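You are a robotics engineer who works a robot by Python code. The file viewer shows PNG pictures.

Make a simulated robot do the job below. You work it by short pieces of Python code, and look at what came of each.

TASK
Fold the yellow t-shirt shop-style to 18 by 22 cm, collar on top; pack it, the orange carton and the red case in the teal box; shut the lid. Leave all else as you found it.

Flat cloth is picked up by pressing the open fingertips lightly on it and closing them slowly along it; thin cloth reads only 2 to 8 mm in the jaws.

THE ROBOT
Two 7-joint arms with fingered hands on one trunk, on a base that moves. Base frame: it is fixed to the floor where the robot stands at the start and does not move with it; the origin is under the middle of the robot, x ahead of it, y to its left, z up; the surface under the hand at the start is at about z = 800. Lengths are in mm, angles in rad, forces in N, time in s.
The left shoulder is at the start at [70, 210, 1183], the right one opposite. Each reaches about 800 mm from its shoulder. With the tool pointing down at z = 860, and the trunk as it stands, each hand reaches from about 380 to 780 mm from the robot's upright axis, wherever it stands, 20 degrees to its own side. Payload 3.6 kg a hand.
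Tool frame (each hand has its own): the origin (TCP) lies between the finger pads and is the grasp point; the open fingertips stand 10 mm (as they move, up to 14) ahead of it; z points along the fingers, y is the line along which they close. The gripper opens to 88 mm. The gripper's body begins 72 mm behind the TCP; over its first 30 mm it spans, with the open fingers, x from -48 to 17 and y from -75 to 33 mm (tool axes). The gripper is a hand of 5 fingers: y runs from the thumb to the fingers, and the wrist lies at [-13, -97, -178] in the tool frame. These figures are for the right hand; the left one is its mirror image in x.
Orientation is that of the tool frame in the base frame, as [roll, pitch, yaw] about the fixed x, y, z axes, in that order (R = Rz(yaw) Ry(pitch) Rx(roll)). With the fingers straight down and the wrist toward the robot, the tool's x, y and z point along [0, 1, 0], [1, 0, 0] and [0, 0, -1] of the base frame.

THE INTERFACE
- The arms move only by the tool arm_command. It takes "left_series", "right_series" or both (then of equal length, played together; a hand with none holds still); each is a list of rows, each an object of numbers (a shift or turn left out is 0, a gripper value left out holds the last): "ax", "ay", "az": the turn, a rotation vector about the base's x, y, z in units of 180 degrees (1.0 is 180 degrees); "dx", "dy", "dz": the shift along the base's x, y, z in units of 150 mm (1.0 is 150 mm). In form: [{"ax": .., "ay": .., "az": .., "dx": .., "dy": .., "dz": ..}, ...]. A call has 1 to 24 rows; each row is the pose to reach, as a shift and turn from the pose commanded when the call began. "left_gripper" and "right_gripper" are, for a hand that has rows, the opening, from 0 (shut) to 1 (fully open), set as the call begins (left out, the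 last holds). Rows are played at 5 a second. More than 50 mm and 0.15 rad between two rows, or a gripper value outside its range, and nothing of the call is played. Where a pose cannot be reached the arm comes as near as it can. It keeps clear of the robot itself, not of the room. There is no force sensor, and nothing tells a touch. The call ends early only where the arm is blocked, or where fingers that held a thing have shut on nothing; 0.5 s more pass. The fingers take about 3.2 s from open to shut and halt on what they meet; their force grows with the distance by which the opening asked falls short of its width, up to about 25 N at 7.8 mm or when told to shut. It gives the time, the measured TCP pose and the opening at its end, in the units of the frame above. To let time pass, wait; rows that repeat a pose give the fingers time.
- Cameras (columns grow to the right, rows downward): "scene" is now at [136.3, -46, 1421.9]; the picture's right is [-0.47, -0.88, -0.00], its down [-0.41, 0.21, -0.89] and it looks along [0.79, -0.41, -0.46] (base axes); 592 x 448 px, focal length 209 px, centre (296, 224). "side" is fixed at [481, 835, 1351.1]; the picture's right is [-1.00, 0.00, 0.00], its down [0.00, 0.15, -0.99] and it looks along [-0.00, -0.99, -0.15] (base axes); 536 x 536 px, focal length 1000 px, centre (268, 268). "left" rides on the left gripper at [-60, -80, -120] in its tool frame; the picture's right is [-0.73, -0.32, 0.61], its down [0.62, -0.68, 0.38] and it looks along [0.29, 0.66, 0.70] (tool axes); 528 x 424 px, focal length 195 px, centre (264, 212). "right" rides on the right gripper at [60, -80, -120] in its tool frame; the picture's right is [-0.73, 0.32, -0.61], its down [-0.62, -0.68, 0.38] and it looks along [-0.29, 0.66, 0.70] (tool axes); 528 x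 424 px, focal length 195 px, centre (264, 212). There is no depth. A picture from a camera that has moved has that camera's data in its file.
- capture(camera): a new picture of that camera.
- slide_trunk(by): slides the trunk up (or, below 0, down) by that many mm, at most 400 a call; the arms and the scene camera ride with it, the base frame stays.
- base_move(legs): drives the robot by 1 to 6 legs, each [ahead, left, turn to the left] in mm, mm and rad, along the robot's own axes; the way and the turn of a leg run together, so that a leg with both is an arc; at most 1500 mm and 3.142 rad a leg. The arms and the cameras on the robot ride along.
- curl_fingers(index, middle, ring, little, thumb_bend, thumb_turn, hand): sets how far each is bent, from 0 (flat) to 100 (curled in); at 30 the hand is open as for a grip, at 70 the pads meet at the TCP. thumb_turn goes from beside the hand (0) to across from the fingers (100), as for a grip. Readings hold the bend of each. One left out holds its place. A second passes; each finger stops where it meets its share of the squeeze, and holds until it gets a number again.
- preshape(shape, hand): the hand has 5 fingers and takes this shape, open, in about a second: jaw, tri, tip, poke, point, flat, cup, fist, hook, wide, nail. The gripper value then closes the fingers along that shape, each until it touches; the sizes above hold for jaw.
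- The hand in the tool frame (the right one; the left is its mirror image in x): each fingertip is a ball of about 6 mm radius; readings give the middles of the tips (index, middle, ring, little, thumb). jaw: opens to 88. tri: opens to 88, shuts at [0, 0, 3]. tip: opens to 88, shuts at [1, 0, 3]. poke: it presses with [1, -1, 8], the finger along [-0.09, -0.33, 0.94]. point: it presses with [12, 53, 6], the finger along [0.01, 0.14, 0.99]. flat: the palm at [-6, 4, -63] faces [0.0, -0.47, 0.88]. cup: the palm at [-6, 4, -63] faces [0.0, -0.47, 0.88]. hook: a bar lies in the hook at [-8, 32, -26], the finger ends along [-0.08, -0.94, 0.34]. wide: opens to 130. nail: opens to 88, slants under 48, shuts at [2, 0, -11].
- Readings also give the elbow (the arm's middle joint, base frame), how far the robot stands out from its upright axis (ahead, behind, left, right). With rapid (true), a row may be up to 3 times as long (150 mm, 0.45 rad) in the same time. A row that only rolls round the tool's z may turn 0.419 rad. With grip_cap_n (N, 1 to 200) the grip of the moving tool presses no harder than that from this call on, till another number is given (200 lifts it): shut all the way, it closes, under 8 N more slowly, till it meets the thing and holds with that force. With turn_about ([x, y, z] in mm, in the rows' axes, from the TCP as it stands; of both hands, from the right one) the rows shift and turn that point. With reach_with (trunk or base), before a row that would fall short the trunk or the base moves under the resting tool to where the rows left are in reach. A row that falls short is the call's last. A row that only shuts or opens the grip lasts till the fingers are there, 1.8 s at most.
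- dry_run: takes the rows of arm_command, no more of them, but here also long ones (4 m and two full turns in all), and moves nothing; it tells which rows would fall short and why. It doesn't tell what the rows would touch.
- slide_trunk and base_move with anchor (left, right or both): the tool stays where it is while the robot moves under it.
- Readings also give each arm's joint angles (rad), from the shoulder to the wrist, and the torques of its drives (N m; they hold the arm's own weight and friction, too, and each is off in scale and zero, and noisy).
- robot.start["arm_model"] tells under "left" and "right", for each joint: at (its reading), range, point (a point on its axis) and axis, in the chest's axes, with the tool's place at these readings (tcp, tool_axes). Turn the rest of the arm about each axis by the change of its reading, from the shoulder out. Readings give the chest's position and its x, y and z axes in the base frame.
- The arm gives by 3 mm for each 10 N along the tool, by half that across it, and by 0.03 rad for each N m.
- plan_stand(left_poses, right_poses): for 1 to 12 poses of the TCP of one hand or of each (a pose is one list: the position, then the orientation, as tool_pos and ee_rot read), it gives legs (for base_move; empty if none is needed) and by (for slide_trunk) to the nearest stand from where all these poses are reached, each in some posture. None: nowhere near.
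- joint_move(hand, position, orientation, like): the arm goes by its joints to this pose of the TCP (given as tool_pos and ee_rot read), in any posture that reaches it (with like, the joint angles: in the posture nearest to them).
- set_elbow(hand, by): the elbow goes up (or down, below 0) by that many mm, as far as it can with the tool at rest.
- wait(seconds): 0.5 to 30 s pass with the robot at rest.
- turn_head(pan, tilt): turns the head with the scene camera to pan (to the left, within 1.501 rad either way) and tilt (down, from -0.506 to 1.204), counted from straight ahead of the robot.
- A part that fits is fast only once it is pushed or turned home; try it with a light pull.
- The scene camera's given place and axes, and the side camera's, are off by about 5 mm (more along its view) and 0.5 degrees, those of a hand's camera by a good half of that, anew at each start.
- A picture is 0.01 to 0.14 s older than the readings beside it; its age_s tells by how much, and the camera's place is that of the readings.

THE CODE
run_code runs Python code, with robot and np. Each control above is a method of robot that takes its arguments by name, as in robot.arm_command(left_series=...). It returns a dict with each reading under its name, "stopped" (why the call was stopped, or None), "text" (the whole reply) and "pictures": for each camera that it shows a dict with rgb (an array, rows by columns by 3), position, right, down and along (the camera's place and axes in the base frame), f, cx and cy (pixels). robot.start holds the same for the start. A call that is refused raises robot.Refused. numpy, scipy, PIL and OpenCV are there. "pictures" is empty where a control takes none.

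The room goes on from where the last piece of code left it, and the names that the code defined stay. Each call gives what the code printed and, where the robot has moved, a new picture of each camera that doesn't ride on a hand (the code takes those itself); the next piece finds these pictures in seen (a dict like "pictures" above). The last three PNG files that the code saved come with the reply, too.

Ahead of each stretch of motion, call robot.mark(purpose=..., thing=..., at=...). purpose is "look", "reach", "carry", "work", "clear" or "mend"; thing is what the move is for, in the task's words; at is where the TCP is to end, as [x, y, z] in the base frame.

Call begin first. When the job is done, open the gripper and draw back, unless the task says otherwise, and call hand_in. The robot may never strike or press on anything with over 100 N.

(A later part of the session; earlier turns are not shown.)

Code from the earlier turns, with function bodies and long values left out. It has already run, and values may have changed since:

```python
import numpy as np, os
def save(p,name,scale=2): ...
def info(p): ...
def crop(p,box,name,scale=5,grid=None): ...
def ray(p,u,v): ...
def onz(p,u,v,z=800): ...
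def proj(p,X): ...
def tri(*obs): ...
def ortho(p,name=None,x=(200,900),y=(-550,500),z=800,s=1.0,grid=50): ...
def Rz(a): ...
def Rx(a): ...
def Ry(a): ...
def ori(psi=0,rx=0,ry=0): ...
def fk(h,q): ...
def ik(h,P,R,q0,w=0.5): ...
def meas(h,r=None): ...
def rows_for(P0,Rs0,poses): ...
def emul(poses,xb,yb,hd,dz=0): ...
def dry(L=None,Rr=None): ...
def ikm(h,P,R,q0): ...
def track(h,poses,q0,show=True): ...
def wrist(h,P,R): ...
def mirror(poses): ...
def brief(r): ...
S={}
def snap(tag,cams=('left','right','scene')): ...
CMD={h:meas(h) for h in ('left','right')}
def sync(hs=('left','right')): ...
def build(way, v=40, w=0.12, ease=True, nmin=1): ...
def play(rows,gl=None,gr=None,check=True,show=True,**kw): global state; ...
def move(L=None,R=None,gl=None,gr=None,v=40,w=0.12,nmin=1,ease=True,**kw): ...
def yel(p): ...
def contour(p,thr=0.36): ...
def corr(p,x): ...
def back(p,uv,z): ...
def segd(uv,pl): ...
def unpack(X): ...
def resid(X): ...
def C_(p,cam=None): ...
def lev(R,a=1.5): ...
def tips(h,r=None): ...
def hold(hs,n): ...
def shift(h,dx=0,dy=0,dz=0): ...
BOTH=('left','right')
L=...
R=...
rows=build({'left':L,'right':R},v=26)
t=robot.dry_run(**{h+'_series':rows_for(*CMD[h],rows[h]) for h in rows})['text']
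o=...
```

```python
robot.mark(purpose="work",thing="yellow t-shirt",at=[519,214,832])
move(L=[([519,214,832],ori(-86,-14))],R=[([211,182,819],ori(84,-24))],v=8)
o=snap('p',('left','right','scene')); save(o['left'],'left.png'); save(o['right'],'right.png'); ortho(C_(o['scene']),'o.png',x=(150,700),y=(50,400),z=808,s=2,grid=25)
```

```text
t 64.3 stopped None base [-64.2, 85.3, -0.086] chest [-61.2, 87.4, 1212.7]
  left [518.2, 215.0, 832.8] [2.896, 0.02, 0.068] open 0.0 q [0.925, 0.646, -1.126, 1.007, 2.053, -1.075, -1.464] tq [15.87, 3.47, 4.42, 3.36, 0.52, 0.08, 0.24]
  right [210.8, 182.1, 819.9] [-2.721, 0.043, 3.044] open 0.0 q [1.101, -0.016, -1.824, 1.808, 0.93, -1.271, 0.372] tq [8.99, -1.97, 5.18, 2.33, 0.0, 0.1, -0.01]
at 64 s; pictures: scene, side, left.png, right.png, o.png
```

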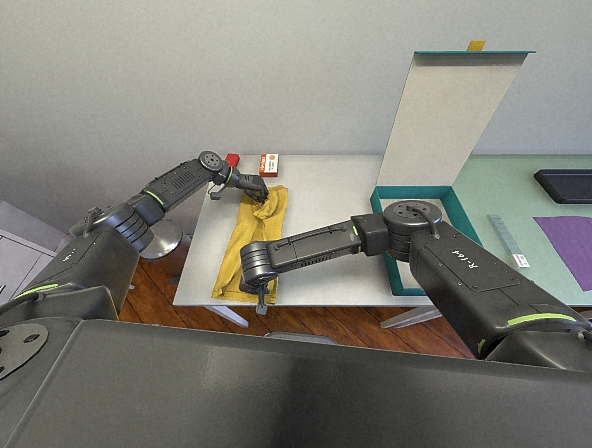

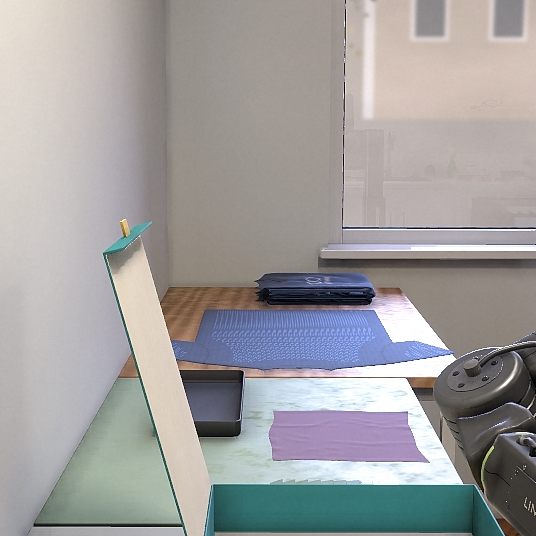

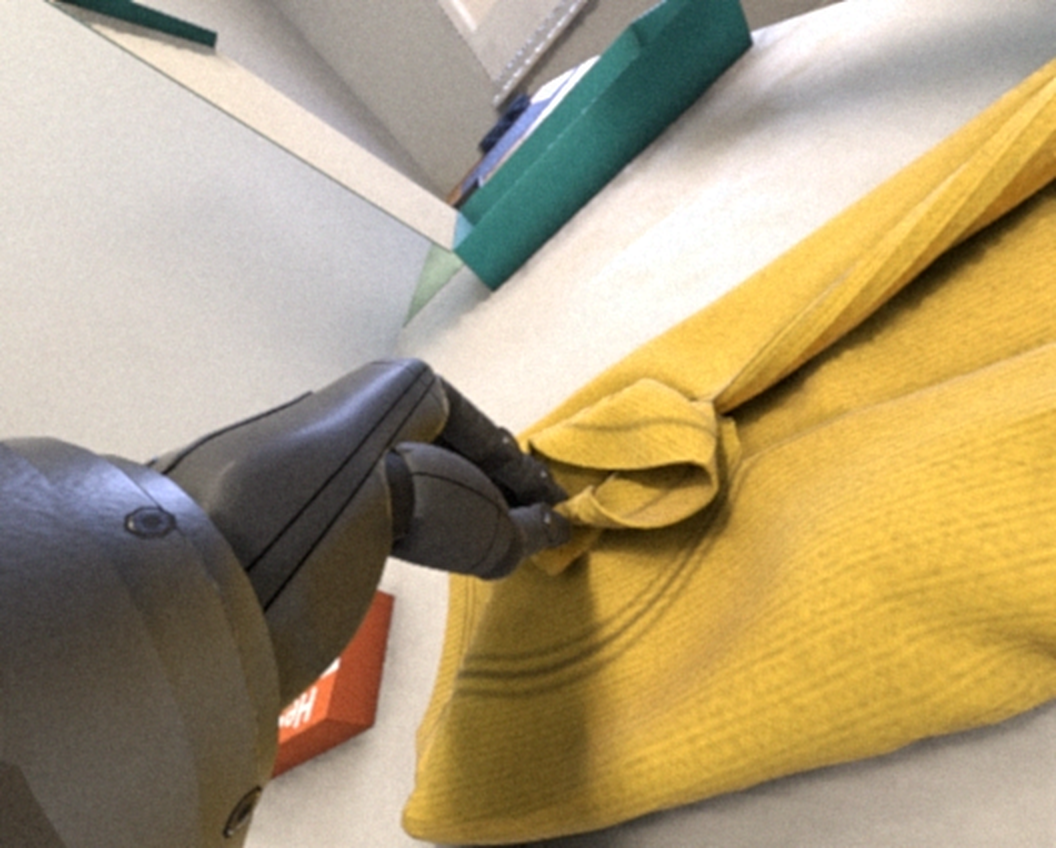

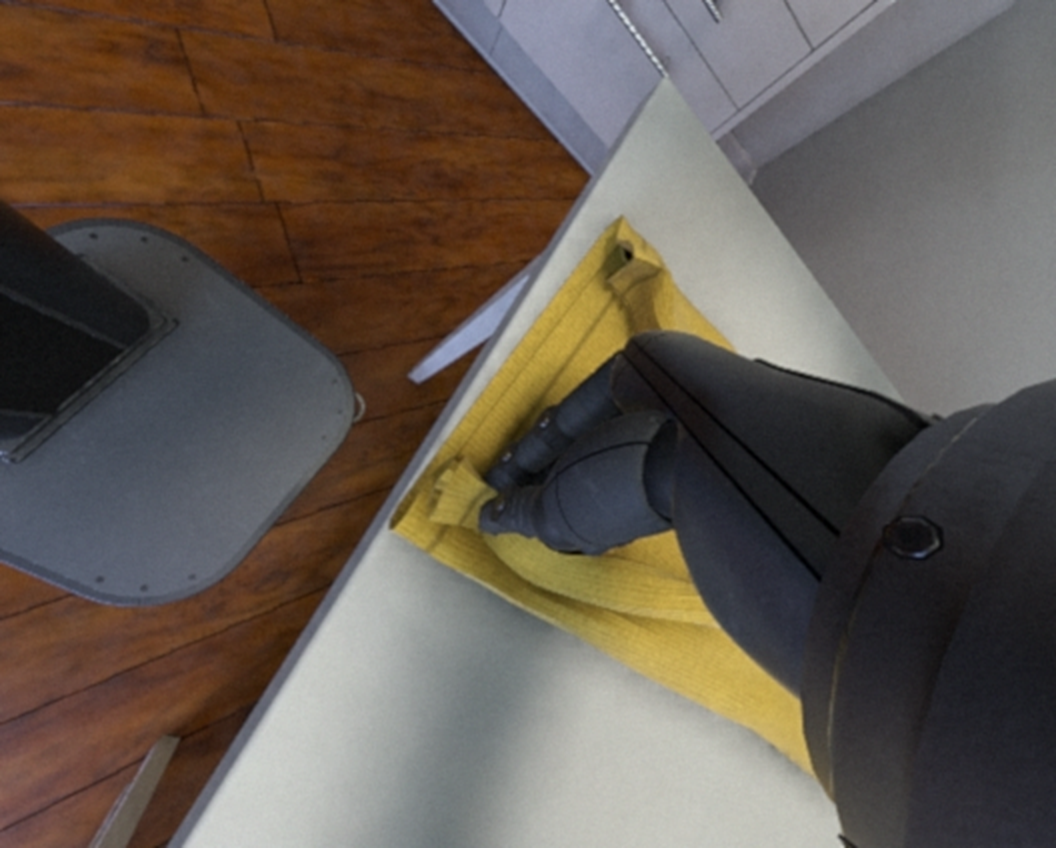

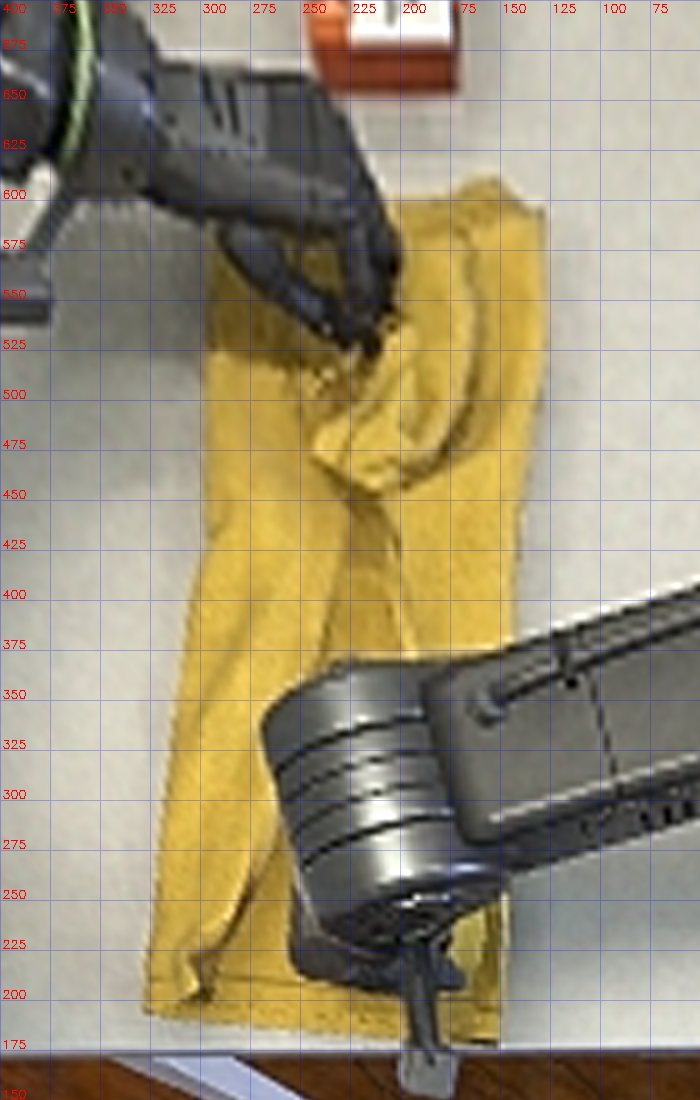

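```python
robot.mark(purpose="mend",thing="yellow t-shirt",at=[490,70,880])
L=[([513,185,875],ori(-86,-12)),([502,130,905],ori(-85,-8)),([490,68,880],ori(-83,-2))]
R=[([210,176,830],ori(84,-20)),([209,158,841],ori(84,-12)),([207,138,834],ori(84,-4))]
move(L=L,R=R,v=28,show=False)
o=snap('q',('left','right','scene')); ortho(C_(o['scene']),'a.png',x=(150,700),y=(0,400),z=808,s=1.6,grid=25)
save(o['left'],'left.png')
```

```text
at 68 s; pictures: scene, side, a.png, left.png
```

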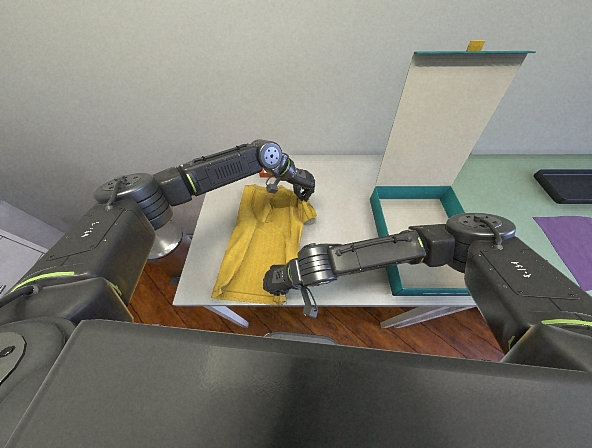

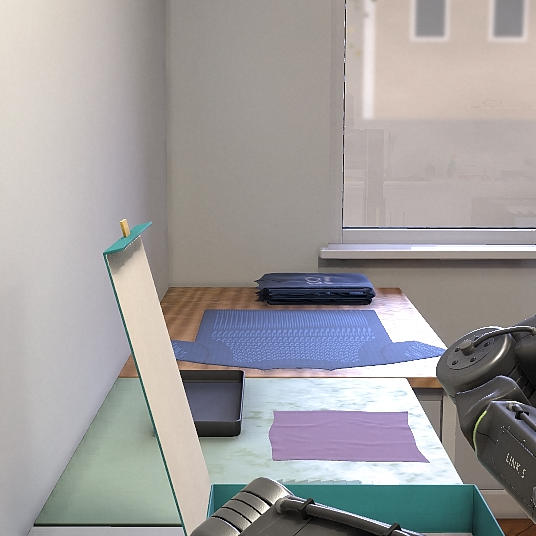

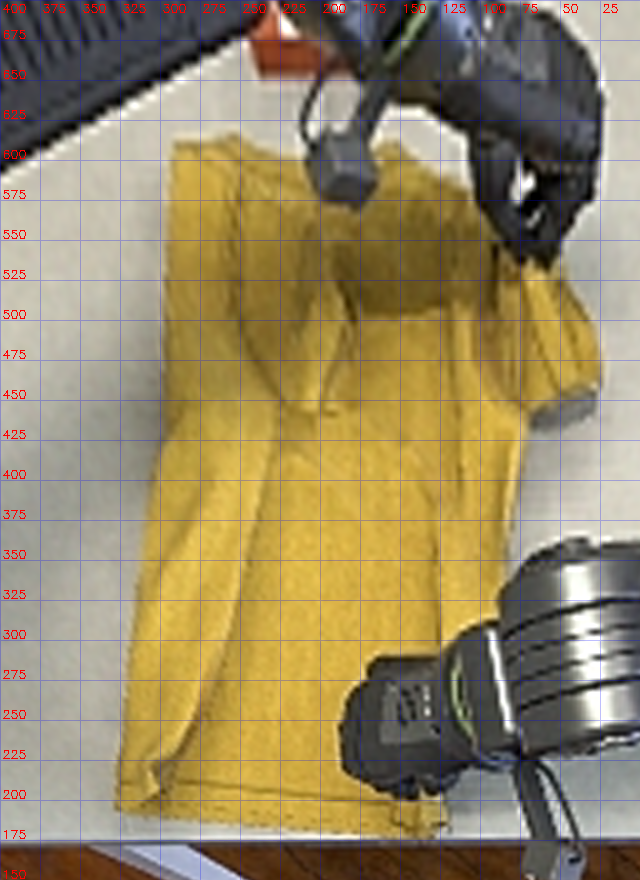

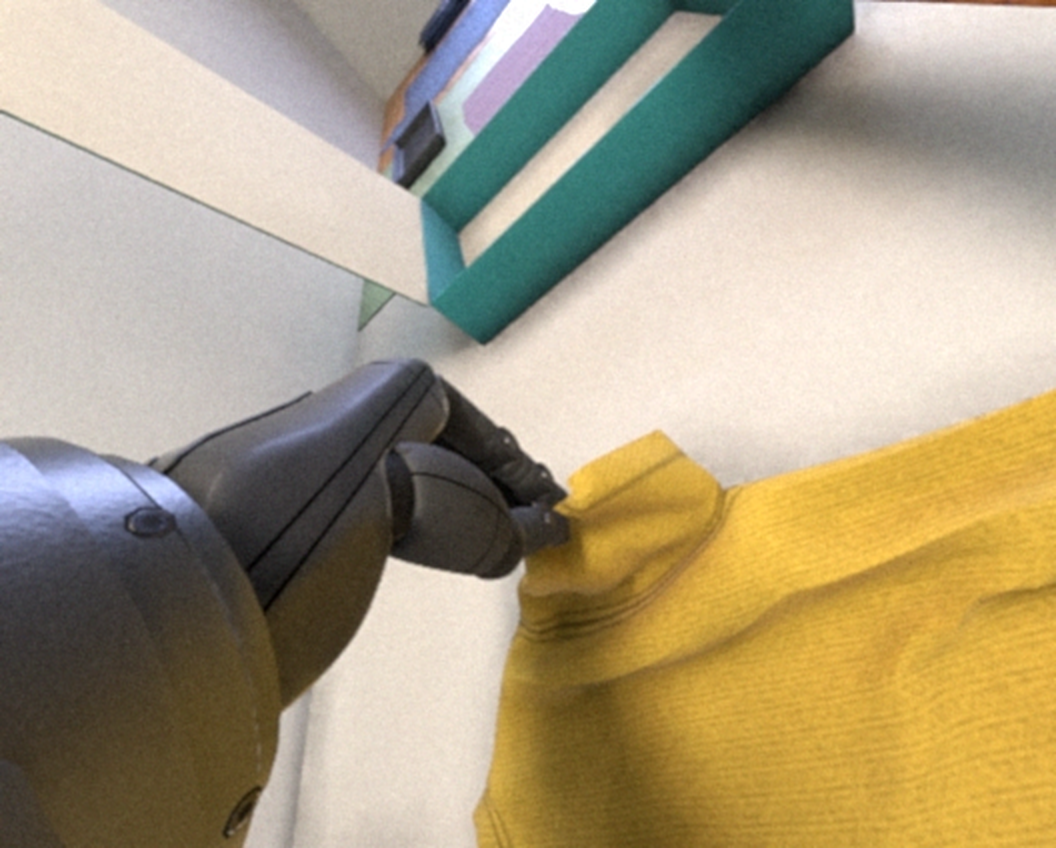

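```python
robot.mark(purpose="work",thing="yellow t-shirt",at=[513,212,836])
L=[([496,112,888],ori(-84,-7)),([504,158,877],ori(-85,-13)),([511,196,852],ori(-86,-18)),([513,212,836],ori(-86,-20))]
R=[([208,150,838],ori(84,-10)),([209,164,836],ori(84,-17)),([210,176,828],ori(84,-23)),([211,181,820],ori(84,-26))]
move(L=L,R=R,v=24,show=False)
o=snap('r',('left','right','scene')); ortho(C_(o['scene']),'a.png',x=(150,700),y=(50,400),z=808,s=2,grid=25)
save(o['left'],'left.png'); save(o['right'],'right.png')
```

```text
at 70 s; pictures: scene, side, a.png, left.png, right.png
```

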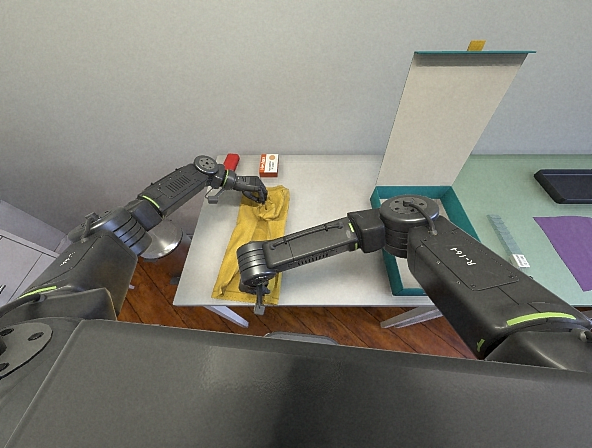

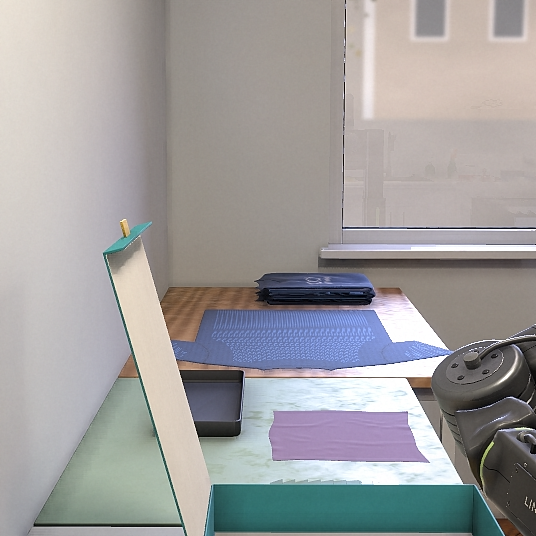

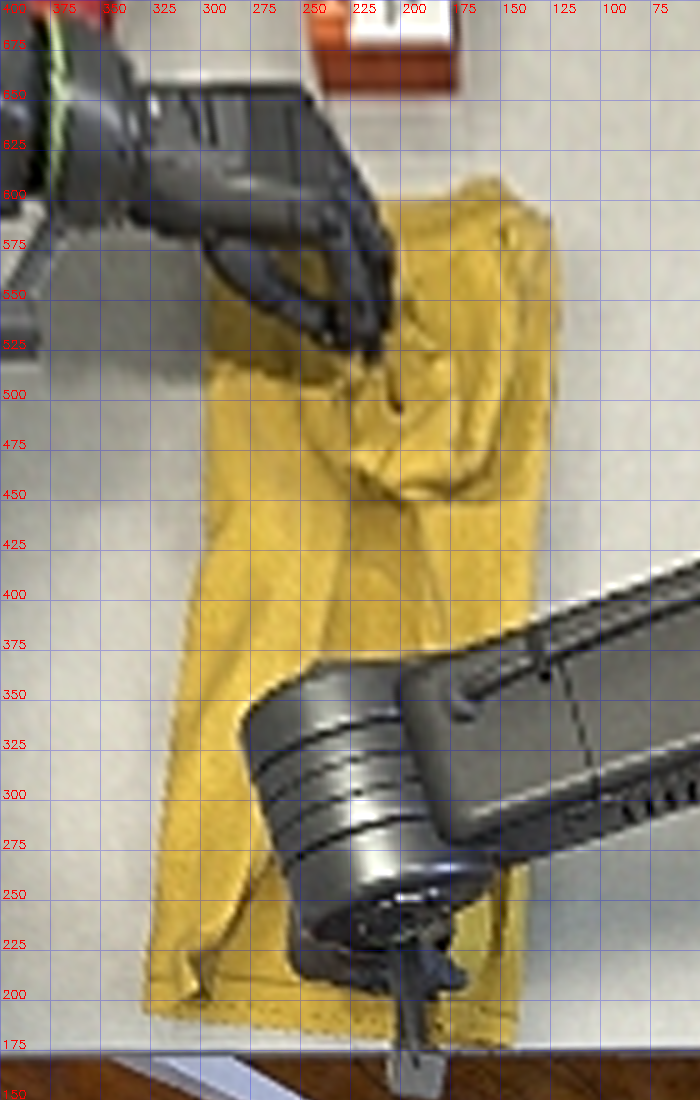

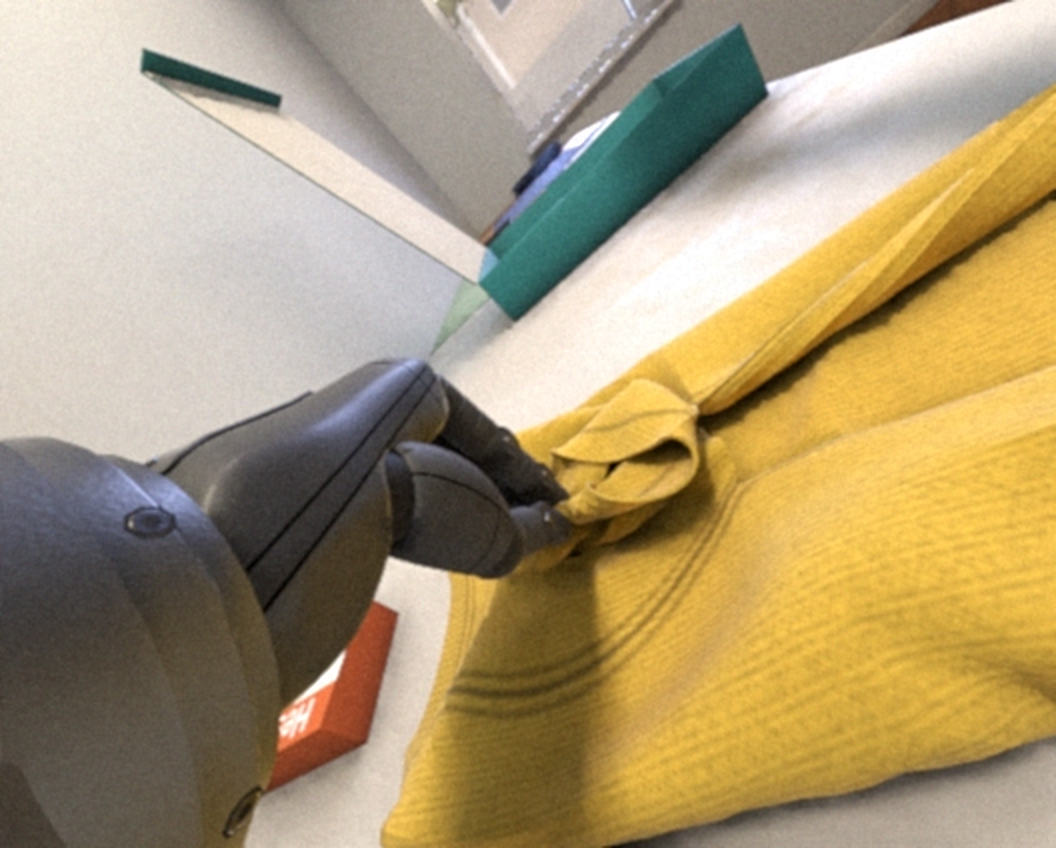

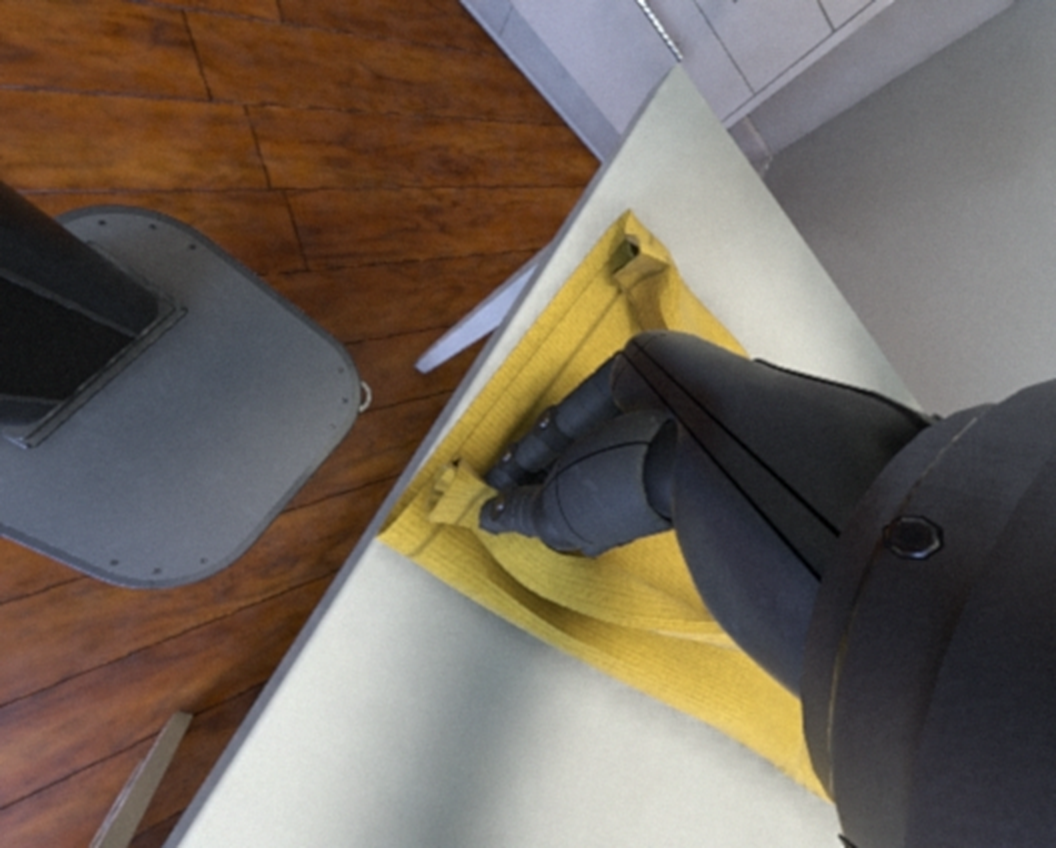

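```python
robot.mark(purpose="work",thing="yellow t-shirt",at=[513,216,833])
move(L=[([513,216,833],ori(-86,-12))],R=[([212,191,819],ori(84,-18))],v=10,show=False)
robot.mark(purpose="clear",thing="yellow t-shirt",at=[470,290,900])
play(hold(BOTH,3),gl=0.3,gr=0.3,show=False)
move(L=[([514,240,832],ori(-86,-5)),([514,266,836],ori(-84,0)),([490,290,890],ori(-75,0))],R=[([213,208,820],ori(84,-8)),([214,226,826],ori(82,0)),([230,215,885],ori(70,0))],v=18)
o=snap('s',('left','right','scene')); ortho(C_(o['scene']),'a.png',x=(150,700),y=(50,400),z=808,s=2,grid=25)
save(o['left'],'left.png'); save(o['right'],'right.png')
```

```text
t 75.1 stopped None base [-64.2, 85.3, -0.086] chest [-61.3, 87.5, 1213.4]
  left [488.7, 291.3, 891.2] [3.14, -0.002, 0.26] open 25.5 q [1.047, 0.988, -1.264, 1.478, 1.822, -0.97, -0.958] tq [13.13, 5.35, 6.43, 2.32, 0.42, 0.21, 0.26]
  right [229.8, 214.5, 884.8] [-3.14, 0.002, 2.789] open 28.1 q [1.019, 0.157, -1.655, 2.04, 0.637, -1.133, 0.637] tq [9.7, -2.41, 5.65, 3.12, -0.3, 0.36, 0.04]
at 75 s; pictures: scene, side, a.png, left.png, right.png
```

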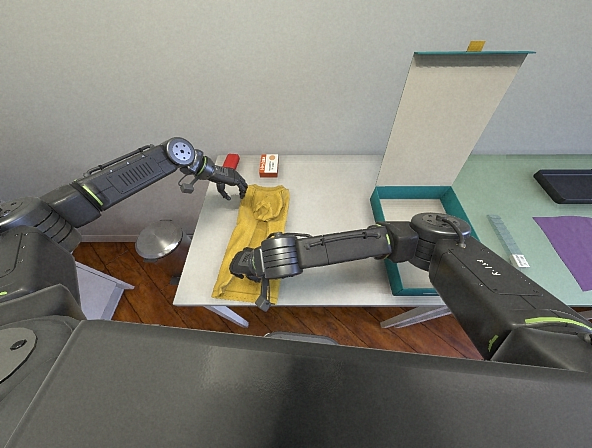

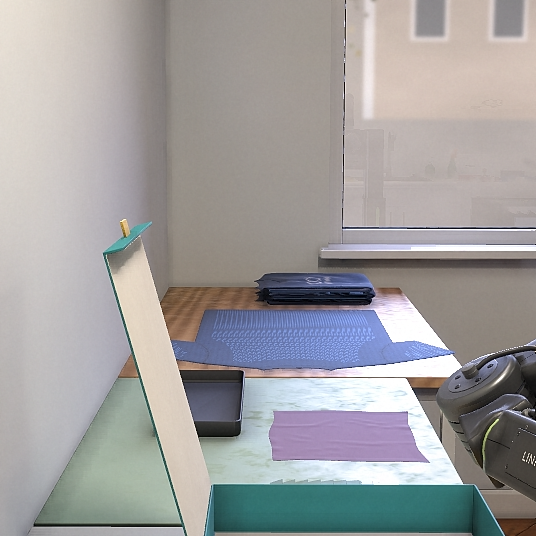

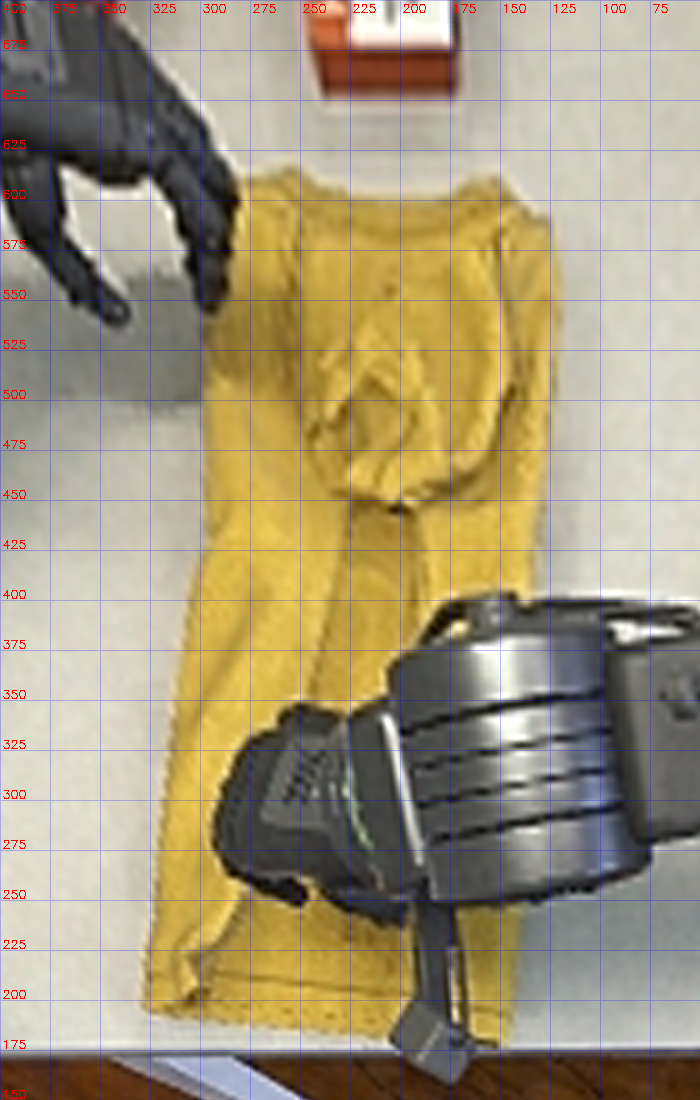

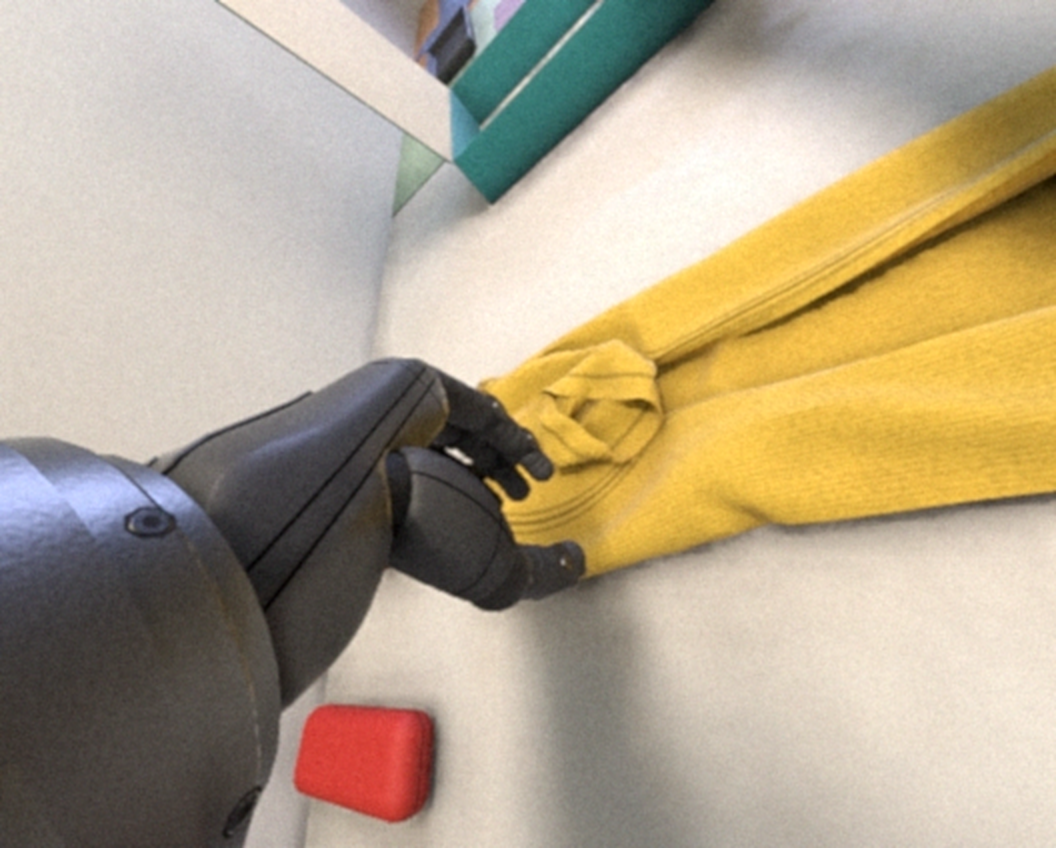

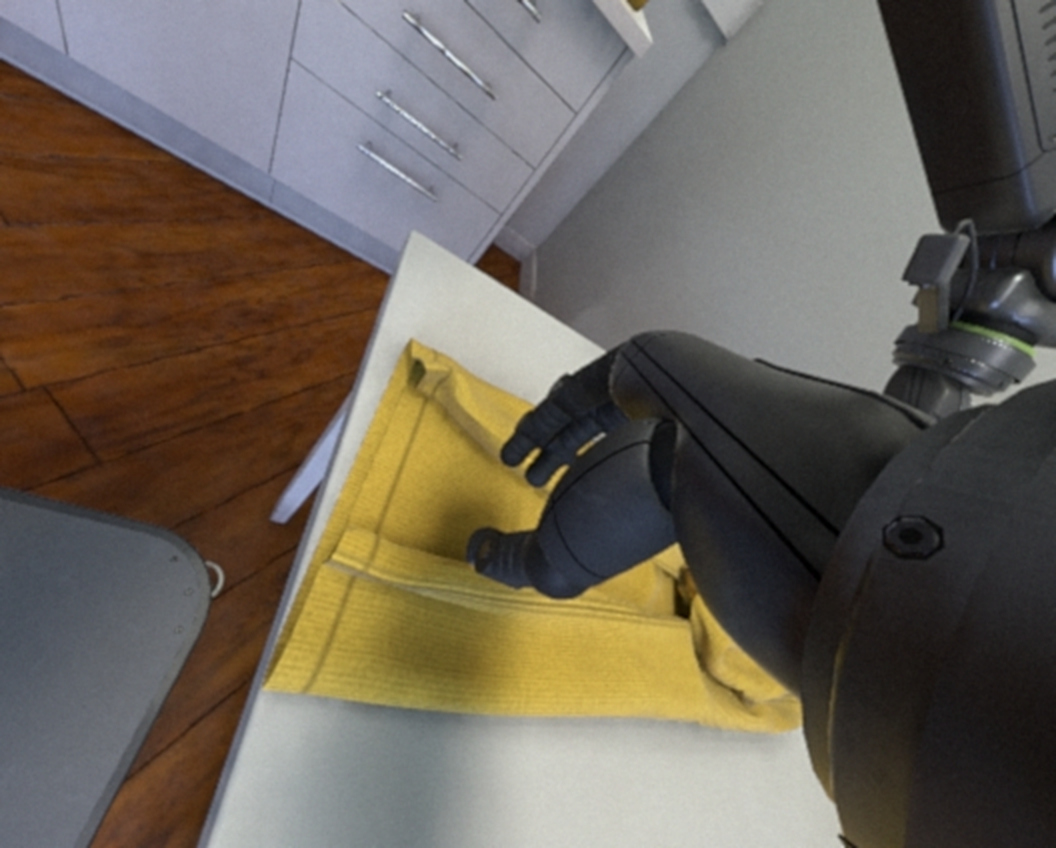

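```python
crop(S['s']['left'],(240,150,360,270),'left.png',7,10)
crop(S['s']['scene'],(230,175,300,245),'a.png',12,10)
crop(S['s']['right'],(320,270,420,380),'right.png',7,10)
```

```text
at 75 s; pictures: left.png, a.png, right.png
```

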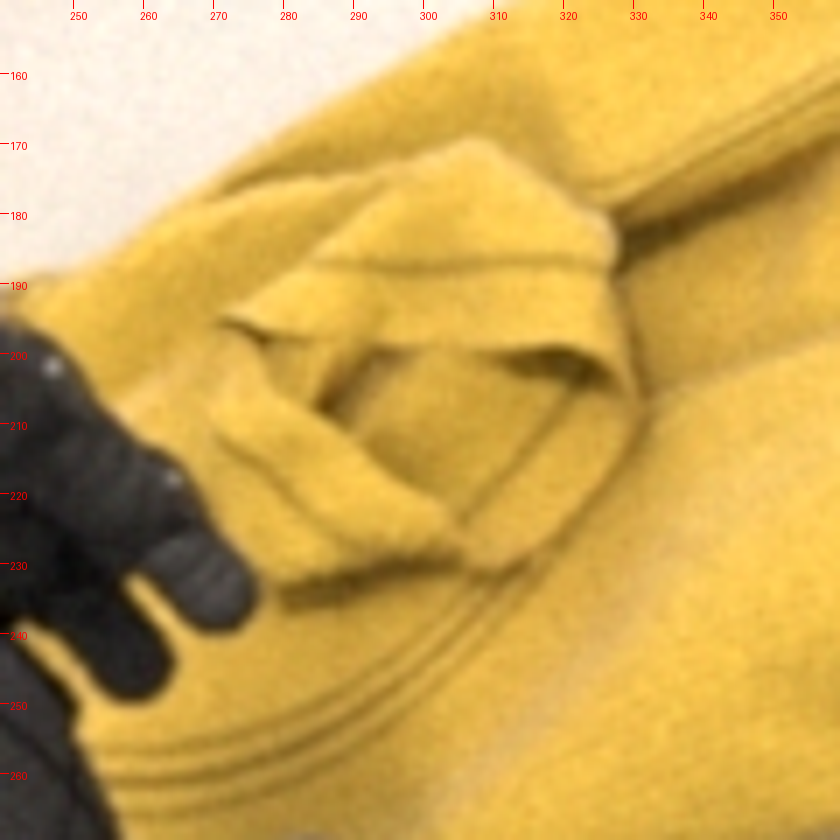

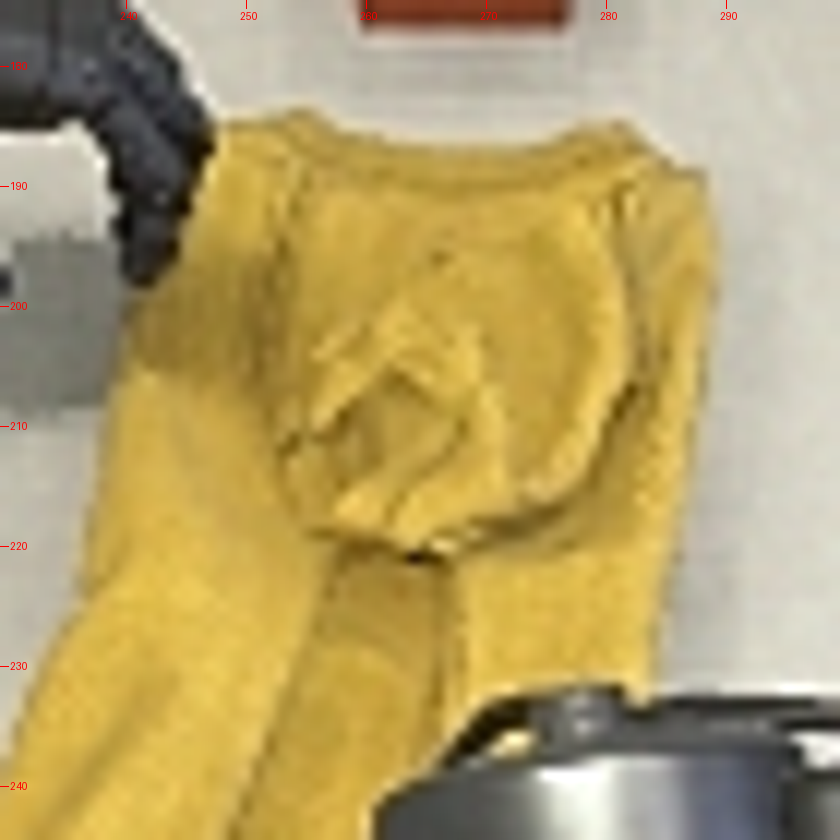

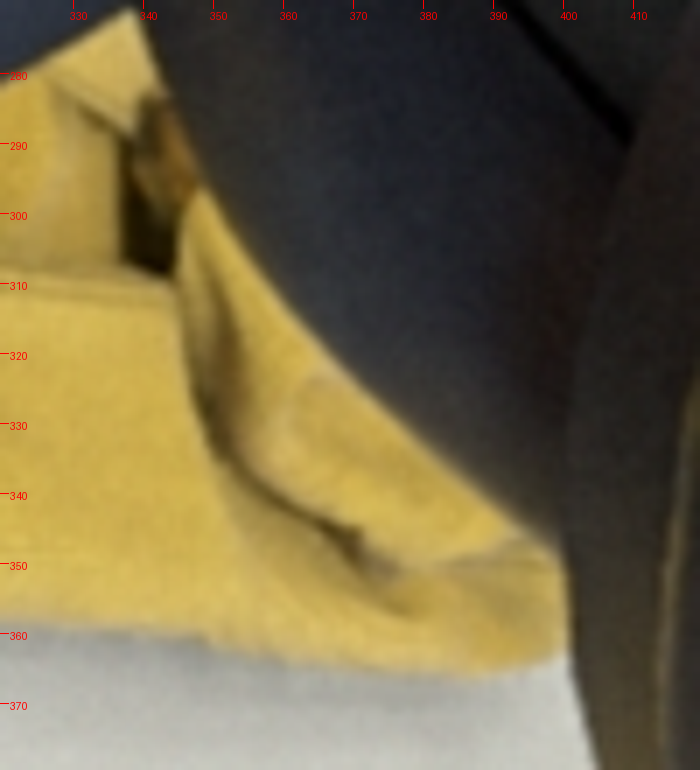

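```python
sc=C_(S['s']['scene']); lc=C_(S['s']['left'])
for a,b in (((272,195),(263.3,206)),((305,228),(255.3,211)),((329,205),(258,219)),((307,170),(272,215)),((327,187),(263,220))): print(tri((lc,*a),(sc,*b)))
ortho(C_(S['s']['right']),'right.png',x=(150,450),y=(100,400),z=806,s=3,grid=20)
for pl,pr,yl,yr in ((-35,35,285,180),(-30,45,285,180),(-45,45,290,175)):
    Ls=[([330,yl+10,900],ori(pl-10)),([212,yl,860],ori(pl)),([212,yl,810],ori(pl)),([260,yl-3,900],ori(pl)),([392,yl-12,952],ori(pl)),([500,yl-19,900],ori(pl,0,15)),([540,yl-21,845],ori(pl,0,20))]
    Rs=[([225,yr,885],ori(pr+10)),([206,yr,860],ori(pr)),([206,yr,810],ori(pr)),([254,yr-3,900],ori(pr)),([386,yr-12,952],ori(pr)),([494,yr-19,900],ori(pr,0,15)),([534,yr-21,845],ori(pr,0,20))]
    print(pl,pr,dry(Ls,Rs).split('\nleft fingertips')[0])
```

```text
(array([490. , 204.6, 850.5]), [8.8, 8.8])
(array([484.5, 238.1, 814.2]), [0.2, 0.2])
(array([448.8, 224.8, 816.8]), [0.7, 0.7])
(array([454.5, 176. , 833.4]), [0.3, 0.3])
(array([441.7, 206. , 823. ]), [0.1, 0.1])
-35 35 left hand would fall short: row 2, 4, 5 (row 2: joint 4 at its end (1 is at the shoulder); short by 49.0 mm and 0.07 rad; another posture of the arm reaches the last pose; with reach_with the robot looks for a place from which the rows are in reach)
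right hand would fall short: row 7 (row 7: joint 2 at its end (1 is at the shoulder); short by 9.0 mm and 0.017 rad; the last pose is in reach with the trunk moved by -50.0 mm; with reach_with the robot looks for a place from which the rows are in reach)
-30 45 left hand would fall short: row 2, 4, 5 (row 2: joint 4 at its end (1 is at the shoulder); short by 59.0 mm and 0.07 rad; another posture of the arm reaches the last pose; with reach_with the robot looks for a place from which the rows are in reach)
right hand would fall short: row 7 (row 7: the arm is stretched; short by 17.0 mm and 0.017 rad; the last pose is in reach with the trunk moved by -100.0 mm; with reach_with the robot looks for a place from which the rows are in reach)
-45 45 left hand would fall short: row 2, 4 (row 2: joint 4 at its end (1 is at the shoulder); short by 22.0 mm and 0.035 rad; another posture of the arm reaches the last pose; with reach_with the robot looks for a place from which the rows are in reach)
right hand would fall short: row 7 (row 7: the arm is stretched; short by 15.0 mm and 0.017 rad; the last pose is in reach with the trunk moved by -100.0 mm; with reach_with the robot looks for a place from which the rows are in reach)
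at 75 s; pictures: scene, side, right.png
```

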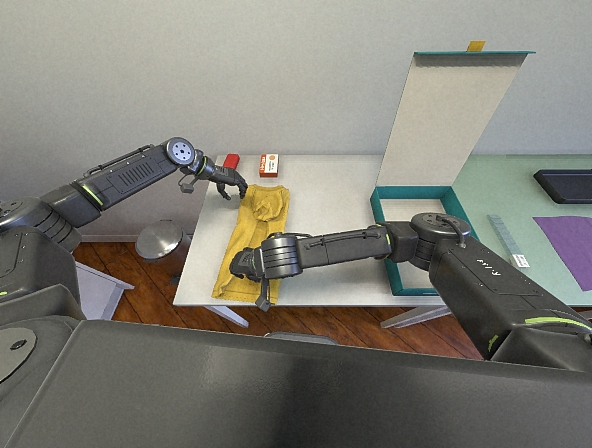

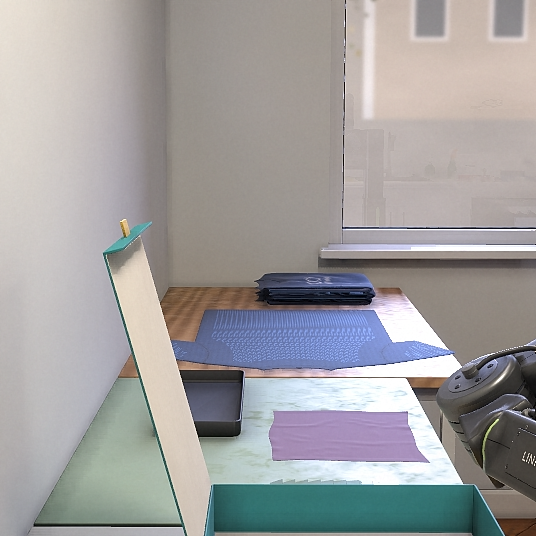

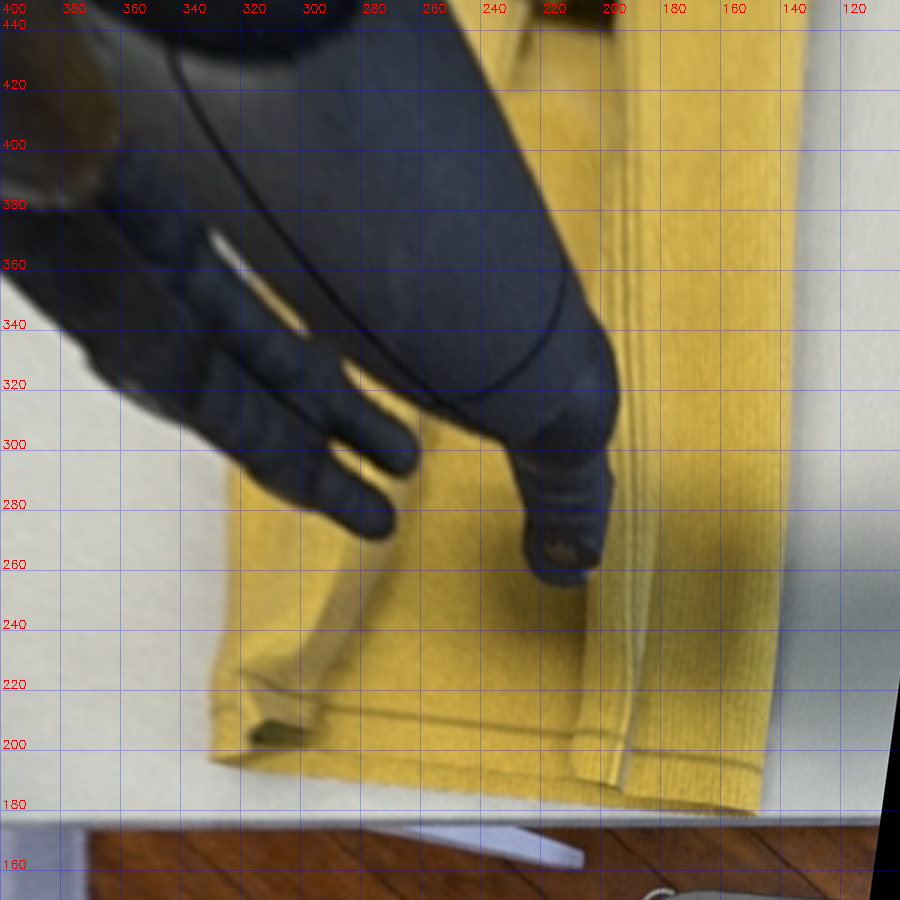

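```python
def up(ps,dz): return [(np.array(P,float)-[0,0,dz],R) for P,R in ps]
for dz in (35,50,65):
  for pl,pr in ((-38,30),(-30,25)):
    yl,yr=283,178
    Ls=[([330,yl+10,900],ori(pl-10)),([216,yl,850],ori(pl)),([216,yl,810],ori(pl)),([240,yl-2,860],ori(pl)),([290,yl-5,908],ori(pl)),([392,yl-12,948],ori(pl,0,5)),([500,yl-19,905],ori(pl,0,5)),([544,yl-21,845],ori(pl,0,5))]
    Rs=[([225,yr,885],ori(pr+20)),([206,yr,850],ori(pr)),([206,yr,810],ori(pr)),([230,yr-2,860],ori(pr)),([282,yr-5,908],ori(pr)),([386,yr-12,948],ori(pr,0,5)),([494,yr-19,905],ori(pr,0,5)),([538,yr-21,845],ori(pr,0,5))]
    print(dz,pl,pr,dry(up(Ls,dz),up(Rs,dz)).split('\nleft fingertips')[0])
```

```text
35 -38 30 every row is in reach
35 -30 25 every row is in reach
50 -38 30 every row is in reach
50 -30 25 every row is in reach
65 -38 30 every row is in reach
65 -30 25 every row is in reach
at 75 s; pictures: scene, side
```

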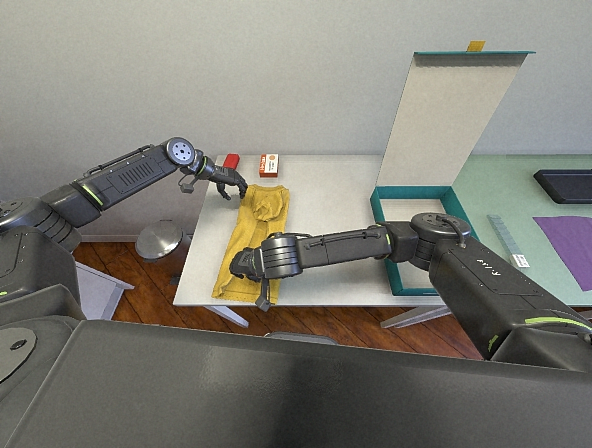

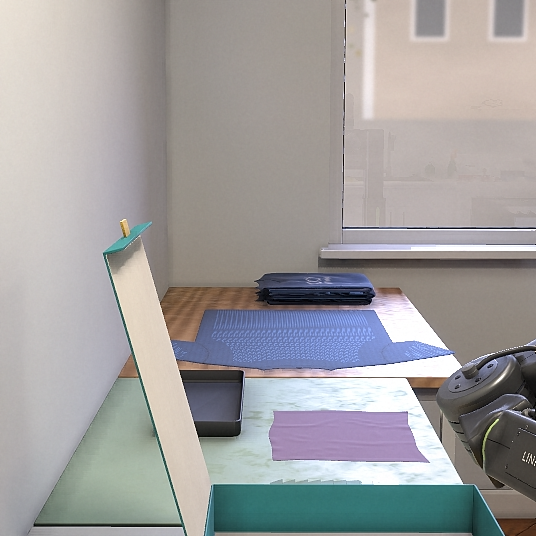

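```python
robot.mark(purpose="reach",thing="yellow t-shirt",at=[219,284,810])
state=robot.slide_trunk(by=40); sync()
move(L=[([350,305,915],ori(-55)),([232,287,858],ori(-34)),([219,284,830],lev(ori(-32)))],R=[([222,190,900],ori(48)),([213,181,858],ori(28)),([212,180,830],lev(ori(26)))],gl=0.5,gr=0.5,v=38)
o=snap('t',('left','right','scene')); ortho(C_(o['left']),'left.png',x=(150,350),y=(130,370),z=804,s=3.5,grid=20); ortho(C_(o['right']),'right.png',x=(150,350),y=(110,350),z=804,s=3.5,grid=20)
print(tips('left').tolist(),tips('right').tolist())
```

```text
t 78.4 stopped None base [-64.2, 85.3, -0.086] chest [-62.5, 87.8, 1252.8]
  left [219.2, 283.9, 830.9] [3.115, 0.003, 1.016] open 42.5 q [0.351, 1.382, -1.499, 2.377, -0.284, -0.721, 1.34] tq [2.99, 8.71, 1.71, 5.6, -0.22, 0.0, 0.21]
  right [212.3, 179.3, 830.2] [3.119, 0.004, 2.025] open 42.5 q [1.168, -0.065, -2.197, 1.97, 0.265, -1.415, 1.904] tq [8.24, -2.44, 5.1, 2.28, -0.41, -0.26, -0.01]
[[240.2, 265.1, 827.4], [247.5, 276.9, 829.2], [255.5, 288.2, 832.6], [263.2, 298.5, 841.3], [194.4, 298.9, 827.6]] [[235.2, 195.3, 827.1], [240.9, 183.8, 828.0], [247.8, 170.7, 831.1], [254.6, 160.4, 841.6], [187.0, 166.9, 827.6]]
at 78 s; pictures: scene, side, left.png, right.png
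```

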